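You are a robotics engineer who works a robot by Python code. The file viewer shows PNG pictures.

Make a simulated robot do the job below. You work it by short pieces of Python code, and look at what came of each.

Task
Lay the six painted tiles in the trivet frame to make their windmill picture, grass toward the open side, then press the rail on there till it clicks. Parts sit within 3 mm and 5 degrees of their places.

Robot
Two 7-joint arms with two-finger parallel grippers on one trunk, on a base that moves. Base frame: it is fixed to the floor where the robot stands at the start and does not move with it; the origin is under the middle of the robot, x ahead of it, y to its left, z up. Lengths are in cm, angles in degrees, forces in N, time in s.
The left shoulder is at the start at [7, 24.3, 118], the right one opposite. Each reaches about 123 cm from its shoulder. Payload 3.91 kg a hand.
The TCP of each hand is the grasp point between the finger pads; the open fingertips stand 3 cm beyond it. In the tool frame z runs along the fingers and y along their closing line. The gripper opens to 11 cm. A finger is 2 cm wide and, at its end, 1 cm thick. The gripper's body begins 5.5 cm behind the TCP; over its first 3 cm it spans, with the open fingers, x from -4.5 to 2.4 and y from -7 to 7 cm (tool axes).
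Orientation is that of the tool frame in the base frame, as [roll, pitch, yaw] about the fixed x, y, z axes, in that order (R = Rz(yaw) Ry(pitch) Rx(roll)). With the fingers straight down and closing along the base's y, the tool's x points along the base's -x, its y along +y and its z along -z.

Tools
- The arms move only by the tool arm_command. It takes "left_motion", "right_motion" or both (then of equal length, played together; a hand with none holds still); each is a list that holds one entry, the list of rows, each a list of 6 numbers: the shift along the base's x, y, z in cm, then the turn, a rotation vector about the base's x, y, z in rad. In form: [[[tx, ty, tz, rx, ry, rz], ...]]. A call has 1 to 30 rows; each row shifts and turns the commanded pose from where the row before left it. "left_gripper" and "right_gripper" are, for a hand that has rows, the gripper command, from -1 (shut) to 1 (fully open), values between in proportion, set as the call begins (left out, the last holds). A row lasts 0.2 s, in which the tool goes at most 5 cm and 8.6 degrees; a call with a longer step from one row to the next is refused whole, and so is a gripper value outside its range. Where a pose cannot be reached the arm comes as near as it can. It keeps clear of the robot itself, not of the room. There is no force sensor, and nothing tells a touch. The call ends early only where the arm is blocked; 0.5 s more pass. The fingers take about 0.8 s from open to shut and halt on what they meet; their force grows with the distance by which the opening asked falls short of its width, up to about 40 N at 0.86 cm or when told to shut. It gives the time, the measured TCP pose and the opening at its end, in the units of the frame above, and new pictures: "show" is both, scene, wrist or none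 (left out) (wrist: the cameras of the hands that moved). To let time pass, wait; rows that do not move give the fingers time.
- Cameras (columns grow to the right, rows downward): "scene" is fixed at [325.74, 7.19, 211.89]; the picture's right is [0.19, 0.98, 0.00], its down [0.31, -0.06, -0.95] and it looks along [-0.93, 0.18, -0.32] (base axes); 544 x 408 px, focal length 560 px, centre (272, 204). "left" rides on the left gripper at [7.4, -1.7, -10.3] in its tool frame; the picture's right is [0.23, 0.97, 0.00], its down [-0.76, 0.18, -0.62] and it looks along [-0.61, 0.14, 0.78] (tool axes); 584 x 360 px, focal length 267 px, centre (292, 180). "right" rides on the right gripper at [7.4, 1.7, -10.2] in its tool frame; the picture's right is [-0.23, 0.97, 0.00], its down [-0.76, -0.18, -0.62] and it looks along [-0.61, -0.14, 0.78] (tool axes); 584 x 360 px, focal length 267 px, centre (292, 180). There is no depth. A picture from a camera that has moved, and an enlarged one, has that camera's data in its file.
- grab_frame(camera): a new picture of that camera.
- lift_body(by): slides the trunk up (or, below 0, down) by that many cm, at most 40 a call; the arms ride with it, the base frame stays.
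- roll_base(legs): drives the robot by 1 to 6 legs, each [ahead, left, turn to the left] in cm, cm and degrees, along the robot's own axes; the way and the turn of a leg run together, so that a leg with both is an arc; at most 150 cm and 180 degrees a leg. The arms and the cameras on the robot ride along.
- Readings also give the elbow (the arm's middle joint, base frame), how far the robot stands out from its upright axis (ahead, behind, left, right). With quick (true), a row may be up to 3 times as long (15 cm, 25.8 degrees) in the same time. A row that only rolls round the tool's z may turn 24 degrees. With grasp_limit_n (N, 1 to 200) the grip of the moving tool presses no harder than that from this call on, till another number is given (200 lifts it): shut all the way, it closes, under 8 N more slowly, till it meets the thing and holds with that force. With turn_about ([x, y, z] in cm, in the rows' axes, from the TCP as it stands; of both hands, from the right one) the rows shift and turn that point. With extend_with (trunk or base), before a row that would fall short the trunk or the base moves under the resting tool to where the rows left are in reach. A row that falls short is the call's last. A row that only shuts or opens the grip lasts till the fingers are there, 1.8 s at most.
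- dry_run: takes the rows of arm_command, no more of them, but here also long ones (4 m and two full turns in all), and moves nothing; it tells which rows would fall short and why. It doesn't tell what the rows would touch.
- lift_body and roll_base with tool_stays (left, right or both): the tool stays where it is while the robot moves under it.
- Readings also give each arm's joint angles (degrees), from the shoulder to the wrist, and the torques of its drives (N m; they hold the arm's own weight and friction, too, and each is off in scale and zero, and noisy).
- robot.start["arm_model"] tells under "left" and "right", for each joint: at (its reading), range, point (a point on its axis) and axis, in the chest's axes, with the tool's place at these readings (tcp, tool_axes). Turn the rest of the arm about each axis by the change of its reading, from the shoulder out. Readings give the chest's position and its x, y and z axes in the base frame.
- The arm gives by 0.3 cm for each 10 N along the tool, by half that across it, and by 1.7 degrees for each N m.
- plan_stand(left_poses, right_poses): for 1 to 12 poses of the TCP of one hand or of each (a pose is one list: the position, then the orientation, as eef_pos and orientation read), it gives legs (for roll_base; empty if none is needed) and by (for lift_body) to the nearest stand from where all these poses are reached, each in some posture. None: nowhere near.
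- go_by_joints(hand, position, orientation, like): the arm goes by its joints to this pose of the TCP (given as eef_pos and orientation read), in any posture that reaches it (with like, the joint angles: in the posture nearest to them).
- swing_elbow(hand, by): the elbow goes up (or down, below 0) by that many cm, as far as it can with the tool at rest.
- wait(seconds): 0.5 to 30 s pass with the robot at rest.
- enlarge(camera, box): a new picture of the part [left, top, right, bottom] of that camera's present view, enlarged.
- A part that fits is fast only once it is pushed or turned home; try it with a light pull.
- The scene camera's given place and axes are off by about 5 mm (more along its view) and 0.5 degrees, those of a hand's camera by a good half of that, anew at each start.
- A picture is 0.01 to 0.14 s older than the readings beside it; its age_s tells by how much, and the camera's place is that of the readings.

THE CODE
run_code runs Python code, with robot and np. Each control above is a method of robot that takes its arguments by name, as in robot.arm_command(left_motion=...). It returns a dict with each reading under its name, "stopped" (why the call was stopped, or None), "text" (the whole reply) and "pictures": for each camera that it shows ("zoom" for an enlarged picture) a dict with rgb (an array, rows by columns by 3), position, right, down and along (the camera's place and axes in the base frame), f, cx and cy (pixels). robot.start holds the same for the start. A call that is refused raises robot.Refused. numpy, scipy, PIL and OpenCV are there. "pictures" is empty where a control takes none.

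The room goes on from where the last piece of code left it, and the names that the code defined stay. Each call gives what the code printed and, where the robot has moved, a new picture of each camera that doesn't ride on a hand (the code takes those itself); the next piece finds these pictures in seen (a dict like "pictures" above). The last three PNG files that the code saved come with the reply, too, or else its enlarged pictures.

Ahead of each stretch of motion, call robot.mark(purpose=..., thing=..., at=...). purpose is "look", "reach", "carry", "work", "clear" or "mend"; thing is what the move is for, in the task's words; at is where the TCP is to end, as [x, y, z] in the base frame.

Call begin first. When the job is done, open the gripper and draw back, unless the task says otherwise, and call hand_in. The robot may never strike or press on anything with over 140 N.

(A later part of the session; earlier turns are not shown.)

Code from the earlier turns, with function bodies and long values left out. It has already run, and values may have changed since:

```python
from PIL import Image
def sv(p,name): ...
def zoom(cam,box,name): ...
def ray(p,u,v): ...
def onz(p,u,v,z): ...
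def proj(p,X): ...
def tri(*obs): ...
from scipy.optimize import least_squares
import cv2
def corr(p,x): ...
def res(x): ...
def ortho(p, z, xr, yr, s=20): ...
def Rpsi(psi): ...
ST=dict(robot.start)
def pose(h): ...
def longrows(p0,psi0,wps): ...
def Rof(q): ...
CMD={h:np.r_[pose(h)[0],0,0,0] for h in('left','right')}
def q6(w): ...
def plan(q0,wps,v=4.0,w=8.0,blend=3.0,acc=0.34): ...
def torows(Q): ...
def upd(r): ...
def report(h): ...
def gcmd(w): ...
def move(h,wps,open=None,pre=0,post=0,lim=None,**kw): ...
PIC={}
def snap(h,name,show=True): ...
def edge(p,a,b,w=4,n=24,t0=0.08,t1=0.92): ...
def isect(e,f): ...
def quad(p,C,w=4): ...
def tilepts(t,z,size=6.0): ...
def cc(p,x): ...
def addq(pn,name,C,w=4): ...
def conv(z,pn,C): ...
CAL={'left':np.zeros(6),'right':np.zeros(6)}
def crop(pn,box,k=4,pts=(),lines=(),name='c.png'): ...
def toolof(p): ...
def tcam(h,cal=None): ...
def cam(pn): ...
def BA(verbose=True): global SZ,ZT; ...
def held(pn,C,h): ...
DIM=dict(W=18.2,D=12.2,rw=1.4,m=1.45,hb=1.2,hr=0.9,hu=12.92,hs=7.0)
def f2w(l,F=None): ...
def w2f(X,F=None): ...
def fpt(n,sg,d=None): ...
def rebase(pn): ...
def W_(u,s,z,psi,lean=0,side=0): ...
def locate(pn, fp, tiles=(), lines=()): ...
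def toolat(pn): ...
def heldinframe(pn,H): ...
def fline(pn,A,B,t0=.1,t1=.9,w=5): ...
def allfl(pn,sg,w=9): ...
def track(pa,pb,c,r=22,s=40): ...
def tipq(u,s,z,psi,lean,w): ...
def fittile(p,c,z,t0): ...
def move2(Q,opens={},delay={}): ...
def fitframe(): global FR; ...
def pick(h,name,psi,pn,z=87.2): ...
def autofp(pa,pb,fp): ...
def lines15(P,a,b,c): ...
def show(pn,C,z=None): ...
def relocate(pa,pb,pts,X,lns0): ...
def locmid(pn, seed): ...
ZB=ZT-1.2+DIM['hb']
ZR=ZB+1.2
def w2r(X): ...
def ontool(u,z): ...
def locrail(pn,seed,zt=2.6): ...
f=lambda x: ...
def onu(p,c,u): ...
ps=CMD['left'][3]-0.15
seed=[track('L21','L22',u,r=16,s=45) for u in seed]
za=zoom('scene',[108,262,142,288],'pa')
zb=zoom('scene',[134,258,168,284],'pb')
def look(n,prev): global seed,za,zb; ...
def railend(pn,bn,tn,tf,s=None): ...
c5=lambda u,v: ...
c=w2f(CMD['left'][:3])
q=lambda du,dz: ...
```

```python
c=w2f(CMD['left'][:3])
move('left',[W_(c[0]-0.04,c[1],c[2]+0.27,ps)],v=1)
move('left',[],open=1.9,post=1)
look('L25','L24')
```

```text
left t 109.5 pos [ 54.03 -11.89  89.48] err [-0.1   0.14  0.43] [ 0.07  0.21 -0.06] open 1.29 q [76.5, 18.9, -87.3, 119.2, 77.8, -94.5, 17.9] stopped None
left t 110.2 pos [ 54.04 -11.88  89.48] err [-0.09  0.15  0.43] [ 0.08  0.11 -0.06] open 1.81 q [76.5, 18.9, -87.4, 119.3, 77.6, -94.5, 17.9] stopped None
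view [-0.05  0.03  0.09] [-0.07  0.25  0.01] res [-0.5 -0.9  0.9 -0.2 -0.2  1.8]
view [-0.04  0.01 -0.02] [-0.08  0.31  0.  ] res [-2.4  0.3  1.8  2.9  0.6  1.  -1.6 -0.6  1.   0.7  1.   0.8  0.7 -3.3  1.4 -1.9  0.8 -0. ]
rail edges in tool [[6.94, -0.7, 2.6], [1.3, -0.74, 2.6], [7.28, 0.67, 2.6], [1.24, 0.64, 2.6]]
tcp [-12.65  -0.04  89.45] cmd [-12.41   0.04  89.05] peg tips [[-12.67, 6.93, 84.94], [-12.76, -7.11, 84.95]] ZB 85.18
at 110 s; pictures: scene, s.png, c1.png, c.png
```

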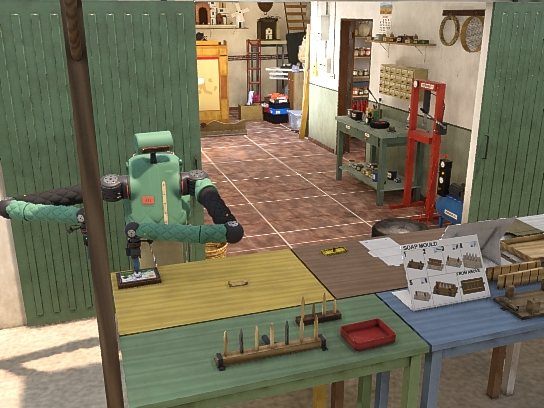

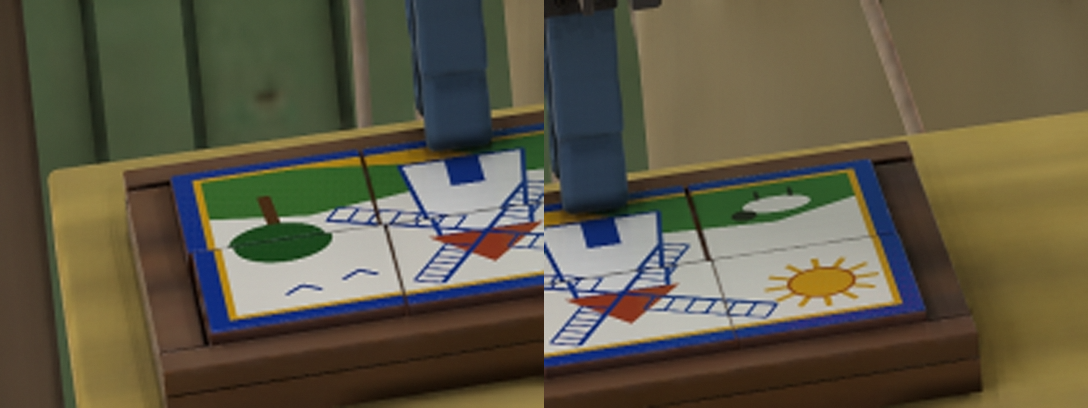

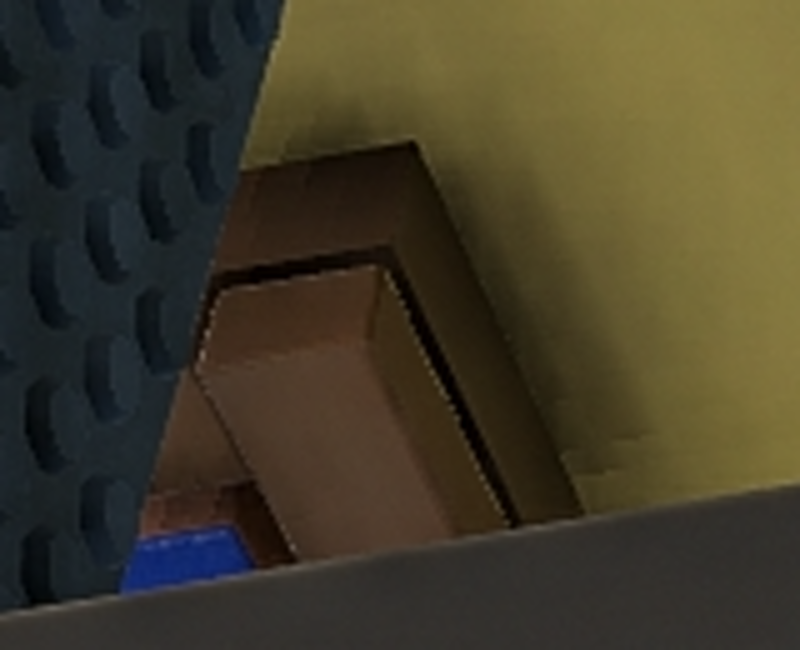

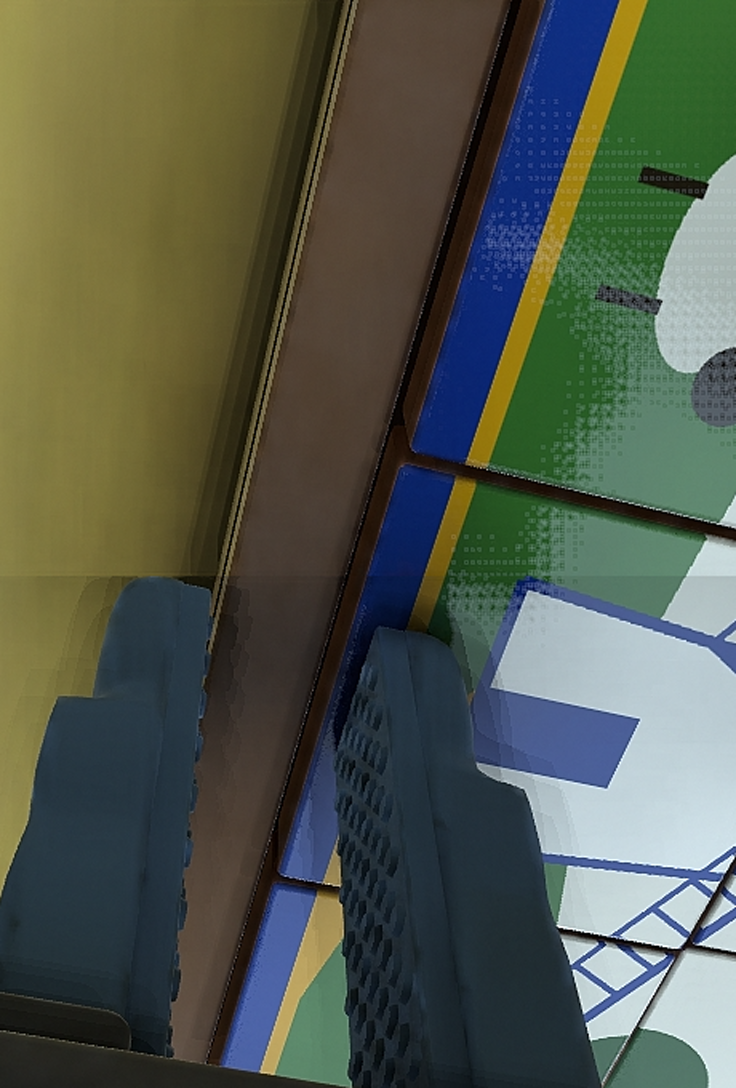

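```python
c=w2f(CMD['left'][:3])
robot.mark(purpose='work',thing='rail',at=f2w([-13.15,0,89.15]).tolist())
q=lambda u,z:W_(u,c[1]+0.03,z,ps)
move2({'left':np.array([CMD['left'],q(c[0],c[2]+0.4),q(-12.65,c[2]+0.55),q(-12.85,c[2]+0.5),q(-12.87,c[2]+0.3),q(-12.87,c[2]+0.15)])},opens={'left':0})
look('L26','L25')
```

```text
left t 111.5 pos [ 53.45 -11.98  89.67] err [-0.22  0.08  0.47] [ 0.17  0.23 -0.05] open 0.0 q [76.5, 18.6, -87.3, 119.7, 77.8, -94.8, 18.6] stopped None
view [-0.01 -0.03  0.05] [-0.07  0.05  0.11] res [-0.3 -0.6  0.8 -0.7 -0.4  1.9]
view [ 0.01 -0.07 -0.02] [-0.07  0.11  0.11] res [-2.3  0.5  1.9  3.3  0.6  0.7 -1.5 -0.5  1.1  0.8  0.7  0.6  0.6 -3.   1.5 -2.1  0.8  0.1]
rail edges in tool [[6.94, -0.67, 2.6], [1.3, -0.68, 2.6], [7.28, 0.75, 2.6], [1.23, 0.74, 2.6]]
tcp [-13.19  -0.04  89.55] cmd [-12.87   0.07  89.2 ] peg tips [[-13.14, 6.94, 85.06], [-13.18, -7.1, 85.04]] ZB 85.18
at 112 s; pictures: scene, s.png, c1.png, c.png
```

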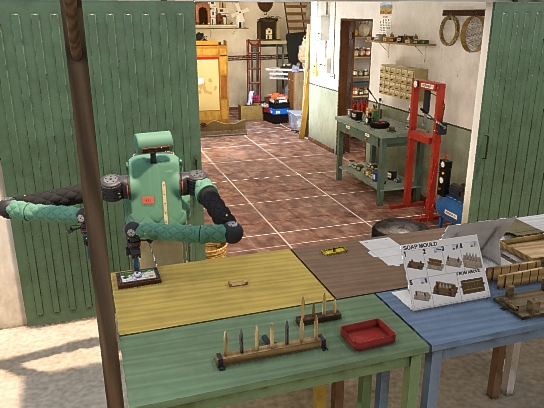

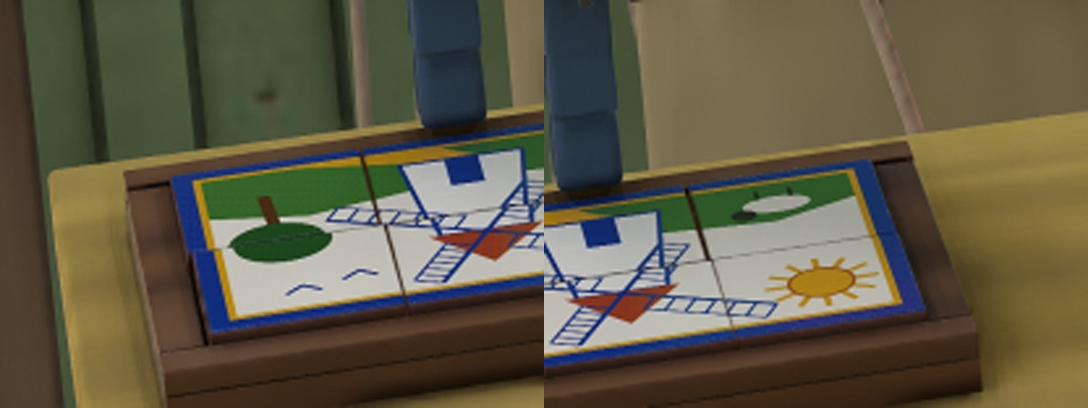

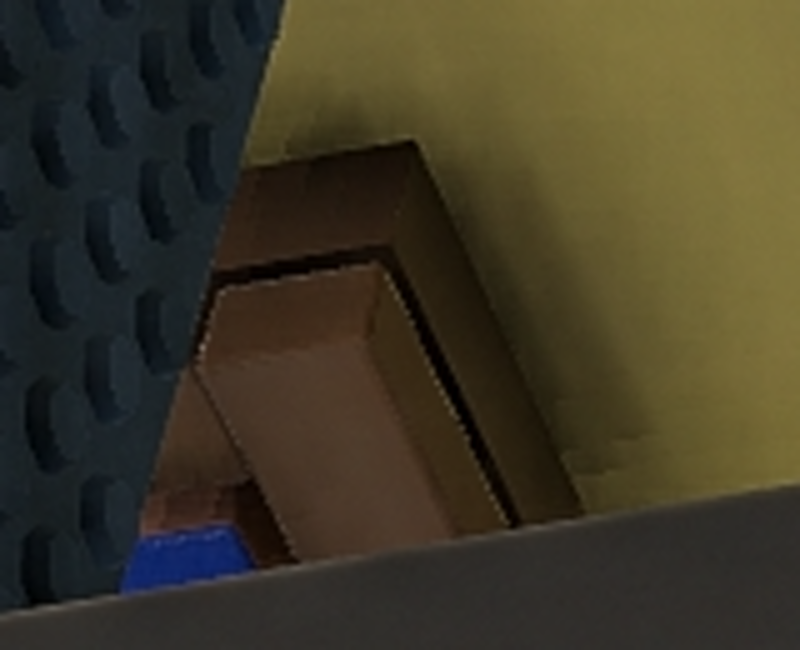

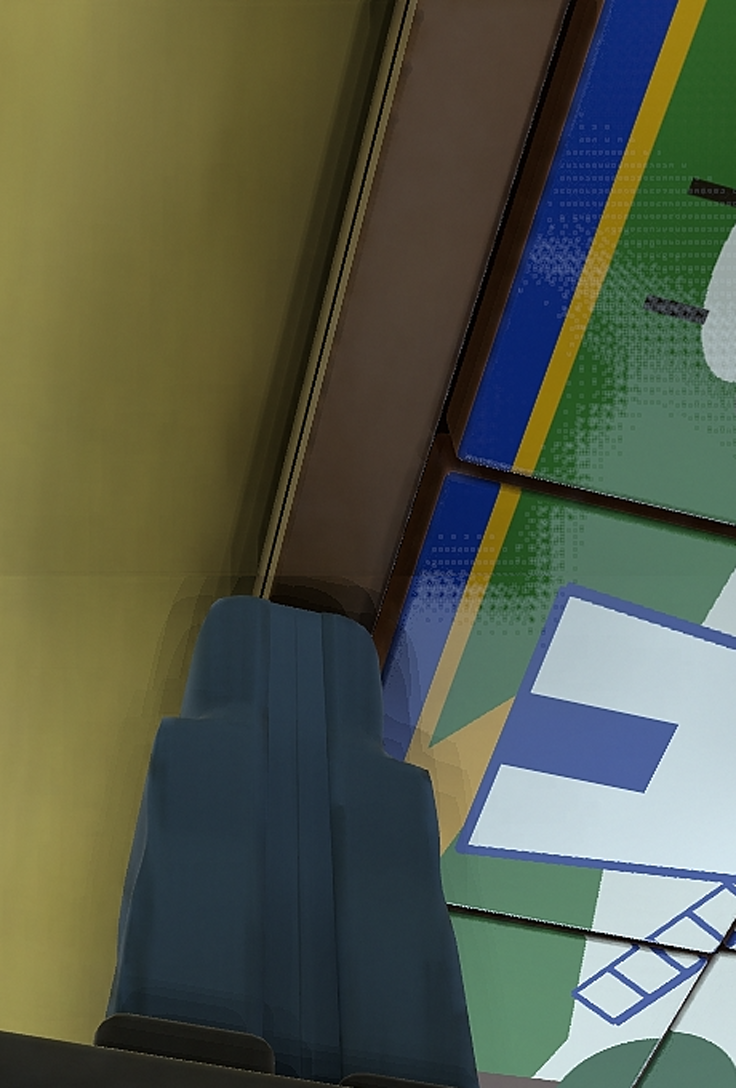

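```python
c=w2f(CMD['left'][:3])
move('left',[W_(c[0]+0.06,c[1],c[2]-1.3,ps)],v=0.3,acc=1,post=1)
print(ST['left_joint torques'])
look('L27','L26')
```

```text
left t 112.8 pos [ 53.46 -12.03  89.09] err [-0.27  0.03  1.19] [ 0.01 -0.1  -0.06] open 0.0 q [76.1, 18.6, -87.7, 119.6, 77.0, -94.5, 18.5] stopped None
[30.02, 2.77, 10.05, 3.48, -0.23, -0.04, 0.16]
view [-0.02 -0.02  0.01] [-0.14  0.01  0.13] res [-0.4 -0.7  1.3 -0.6 -0.5  1.7]
view [-0.06 -0.01 -0.08] [-0.16  0.05  0.14] res [-2.2 -0.   2.6  3.1  0.6  1.1 -1.5 -0.6  1.5  0.8  0.9  0.2  0.7 -3.1  1.7 -2.1  0.6  0. ]
rail edges in tool [[6.94, -0.7, 2.6], [1.3, -0.72, 2.6], [7.28, 0.69, 2.6], [1.23, 0.75, 2.6]]
tcp [-13.27  -0.05  89.12] cmd [-12.81   0.07  87.9 ] peg tips [[-13.25, 6.91, 84.62], [-13.13, -7.13, 84.62]] ZB 85.18
at 113 s; pictures: scene, s.png, c1.png, c.png
```

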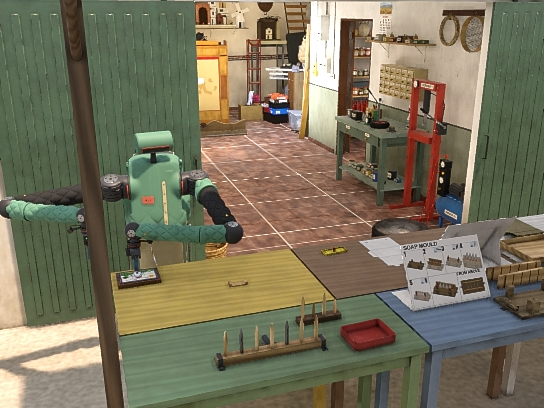

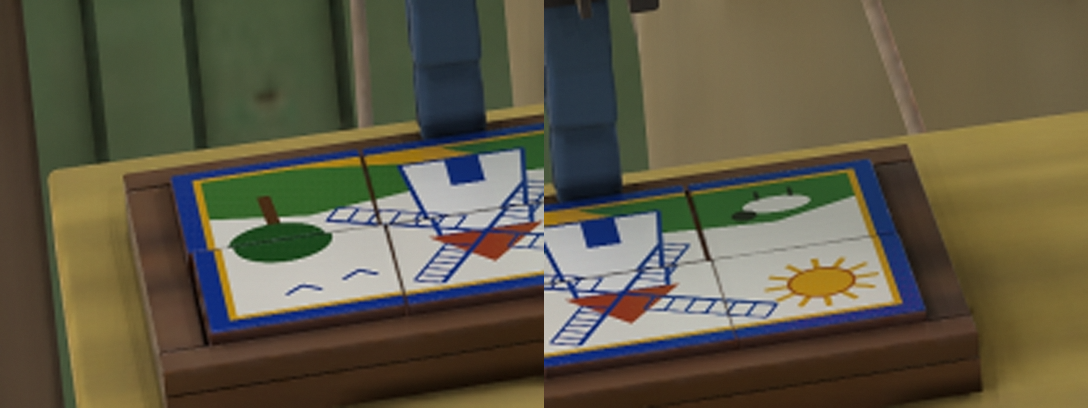

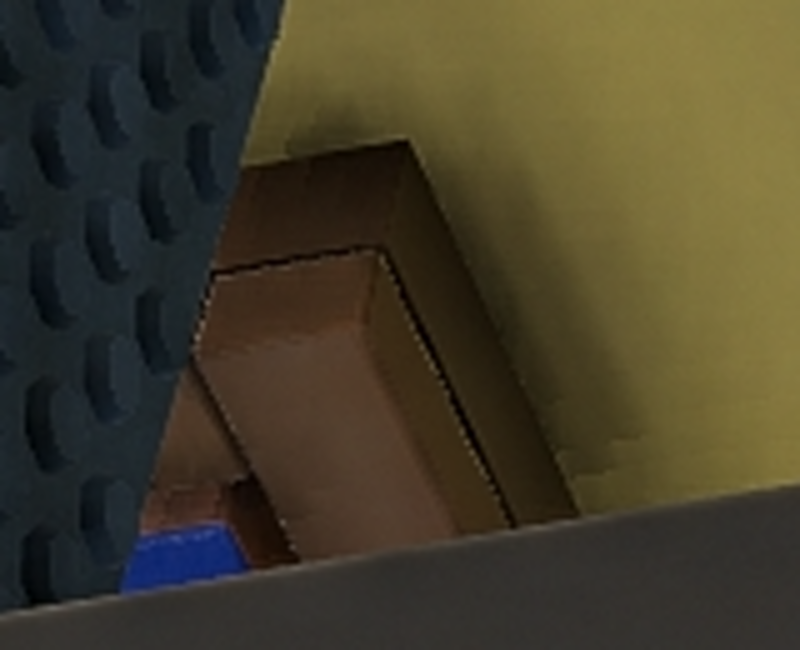

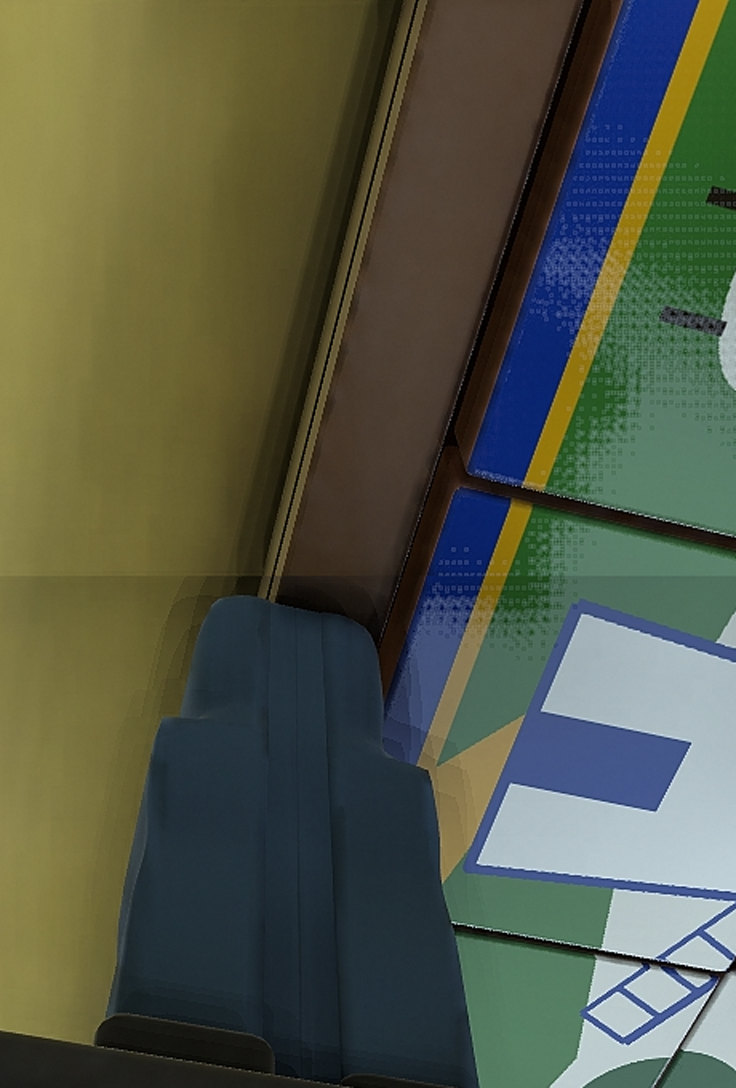

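```python
c=w2f(CMD['left'][:3])
robot.mark(purpose='clear',thing='rail',at=f2w([-13.2,0,92.5]).tolist())
move('left',[W_(c[0],c[1],c[2]+4,ps)],v=1.5)
snap('left','L28');snap('right','R28',False)
za=zoom('scene',[108,262,142,288],'pa');zb=zoom('scene',[134,258,168,284],'pb')
Image.fromarray(np.hstack([za['rgb'],zb['rgb']]).astype(np.uint8)).save('s.png')
Image.fromarray(np.hstack([crop(n,(660,560,770,660),5,name=None) for n in('RL26','RL27','R28')])).save('c1.png')
```

```text
left t 114.1 pos [ 53.55 -11.98  92.16] err [-0.18  0.08  0.26] [ 0.08  0.11 -0.06] open 0.0 q [78.1, 18.5, -86.1, 120.2, 79.9, -95.7, 19.1] stopped None
at 114 s; pictures: scene, pb.png, s.png, c1.png
```

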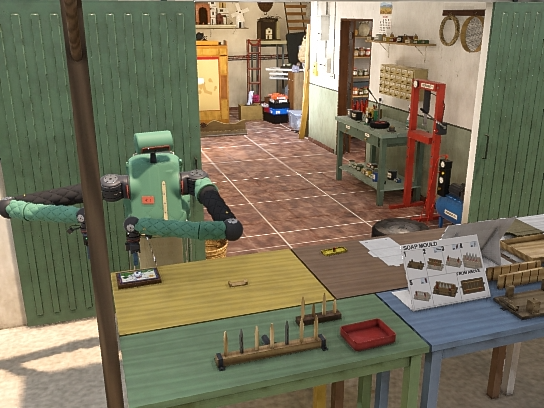

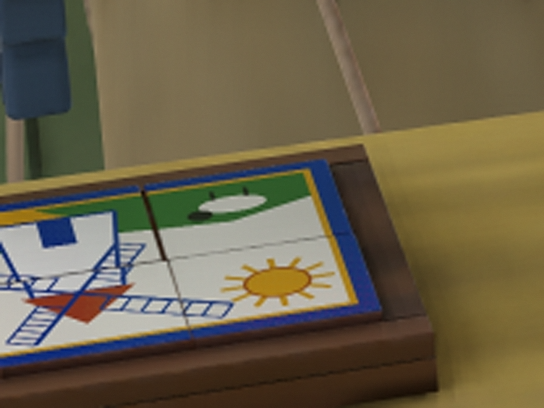

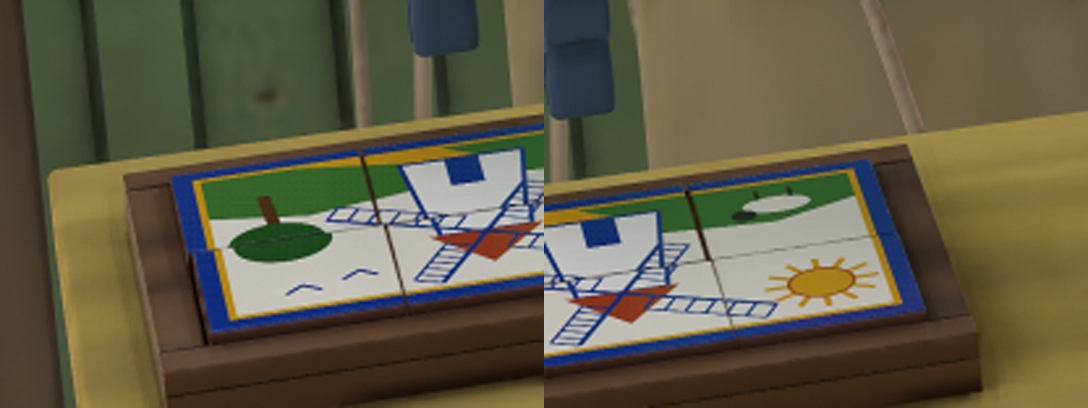

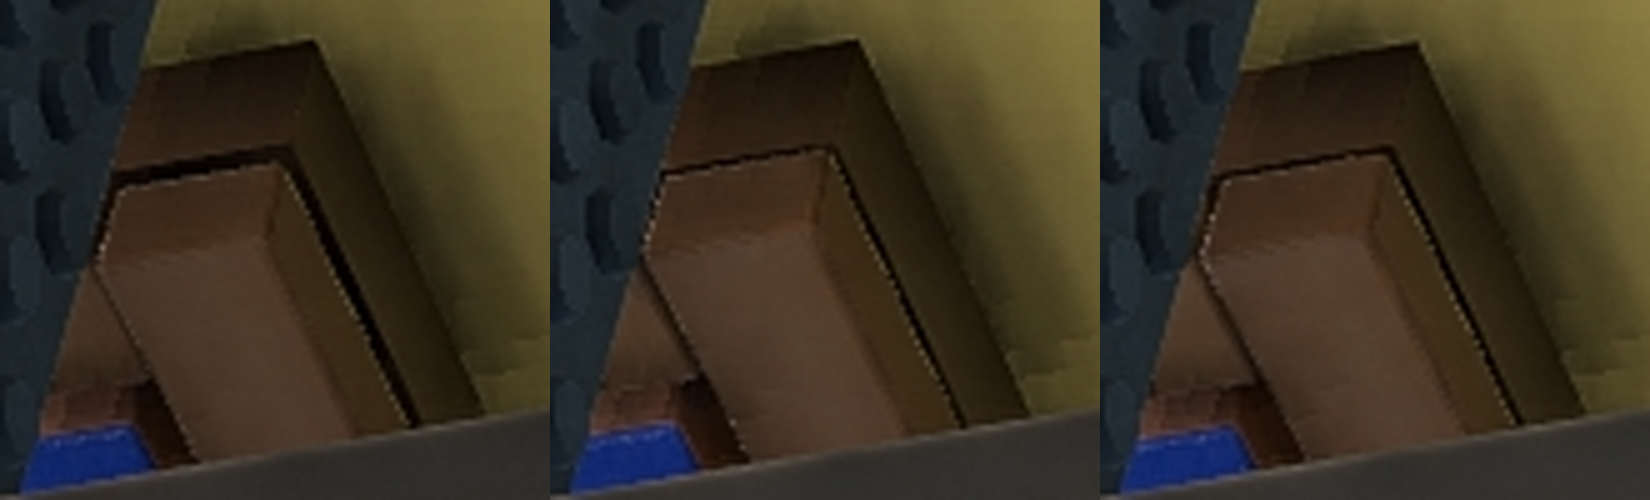

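```python
end=W_(-11,13,108,ps)
robot.mark(purpose='clear',thing='rail',at=end[:3].tolist())
move('left',[end],open=11)
snap('left','L29')
zf=zoom('scene',[105,240,275,340],'final');zf2=zoom('scene',[110,258,168,298],'final2')
```

```text
left t 116.2 pos [ 53.05   0.92 108.36] err [-0.56 -0.08  0.36] [-0.01  0.1  -0.06] open 11.0 q [90.1, 32.9, -77.6, 129.0, 97.6, -99.5, 15.1] stopped None
at 116 s; pictures: scene, L29.png, final.png, final2.png
```

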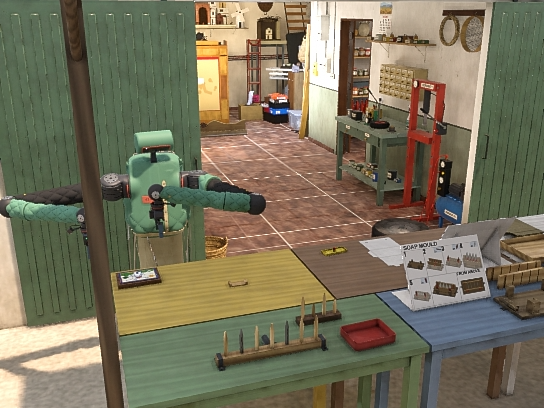

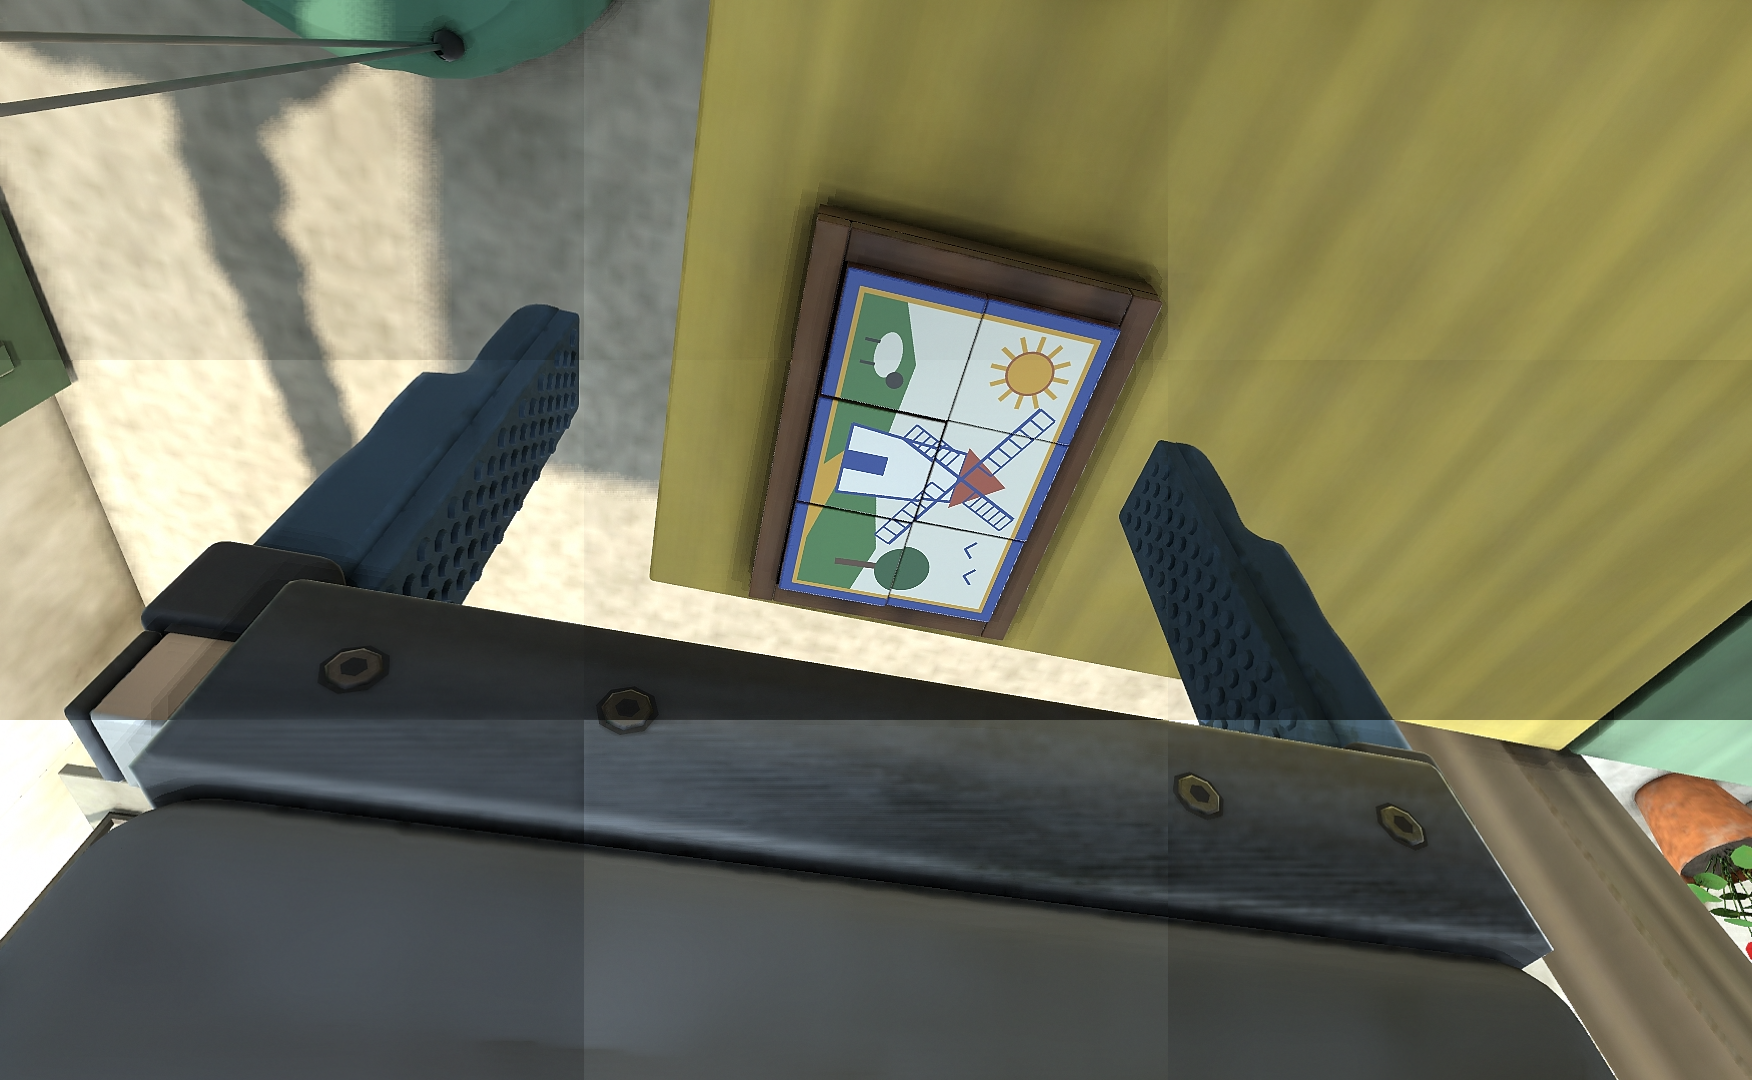

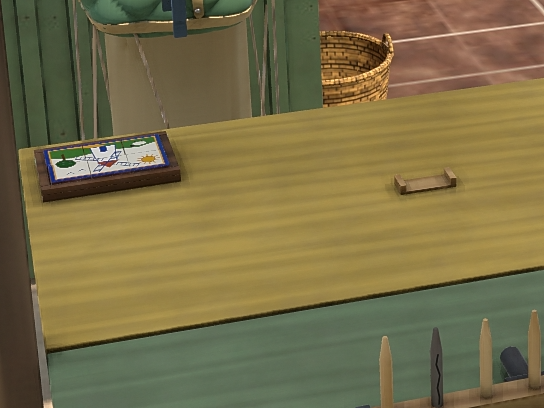

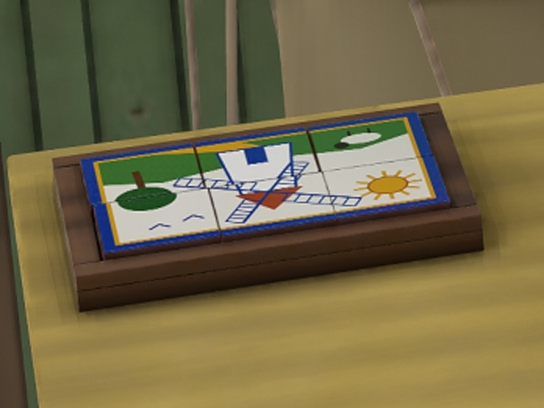

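```python
fpf=[('fo',1,(1161,301)),('fo',-1,(1002,640)),('rfo',1,(1133,294)),('rno',1,(850,229)),('rno',-1,(773,602))]
locate('L29',fpf)
print('tile block corners',show('L29',[(1120,330),(988,622),(778,588),(848,266)]),'inner joints',show('L29',[(947,421),(913,521)]))
s=40;U,S_=np.meshgrid(np.arange(2.5,-14.5,-1/s),np.arange(11.5,-11.5,-1/s),indexing='ij')
uv=proj(cam('L29'),f2w(np.stack([U,S_,np.full_like(U,ZR)],-1))).astype(np.float32)
z=zoom('left',[265,60,310,90],'end')
Image.fromarray(cv2.remap(PIC['L29']['rgb'],uv[...,0]-.5,uv[...,1]-.5,cv2.INTER_CUBIC)).save('top.png')
```

```text
view [-0.13 -0.16  0.25] [-0.04  0.17  0.04] res [ 0.1  0.4 -0.4  0.8 -1.6  0.3  1.2 -1.3  0.4  0.1]
tile block corners [[0.06, 9.01], [-0.02, -8.95], [-11.97, -9.11], [-11.87, 9.06]] inner joints [[-5.91, 3.02], [-5.97, -2.98]]
at 116 s; pictures: end.png, top.png
```

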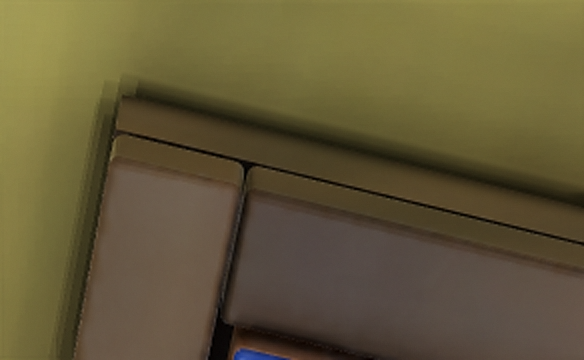

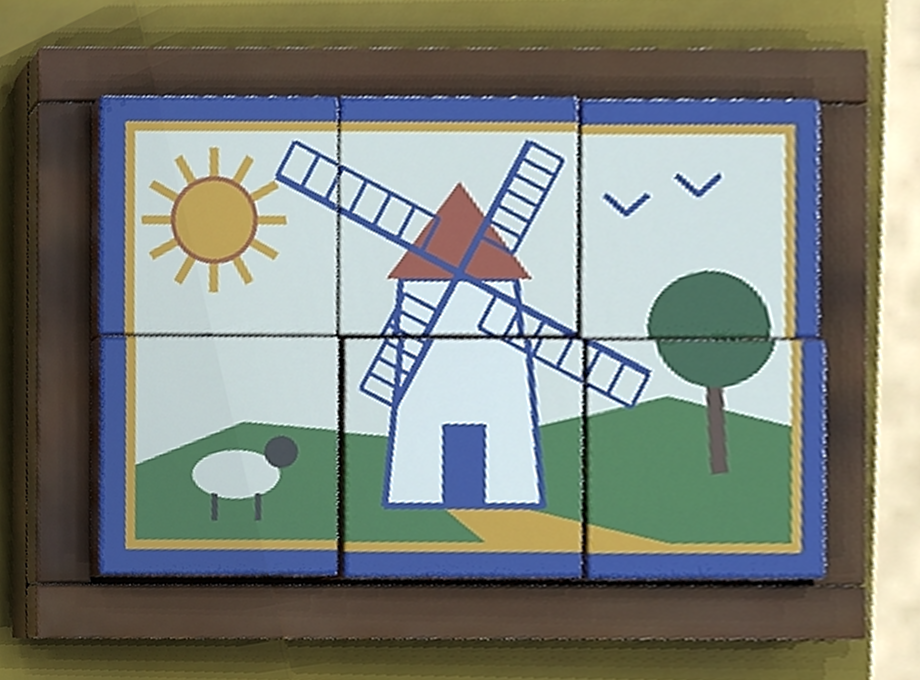

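Request:
hand_in()

```text
Handed in.
```

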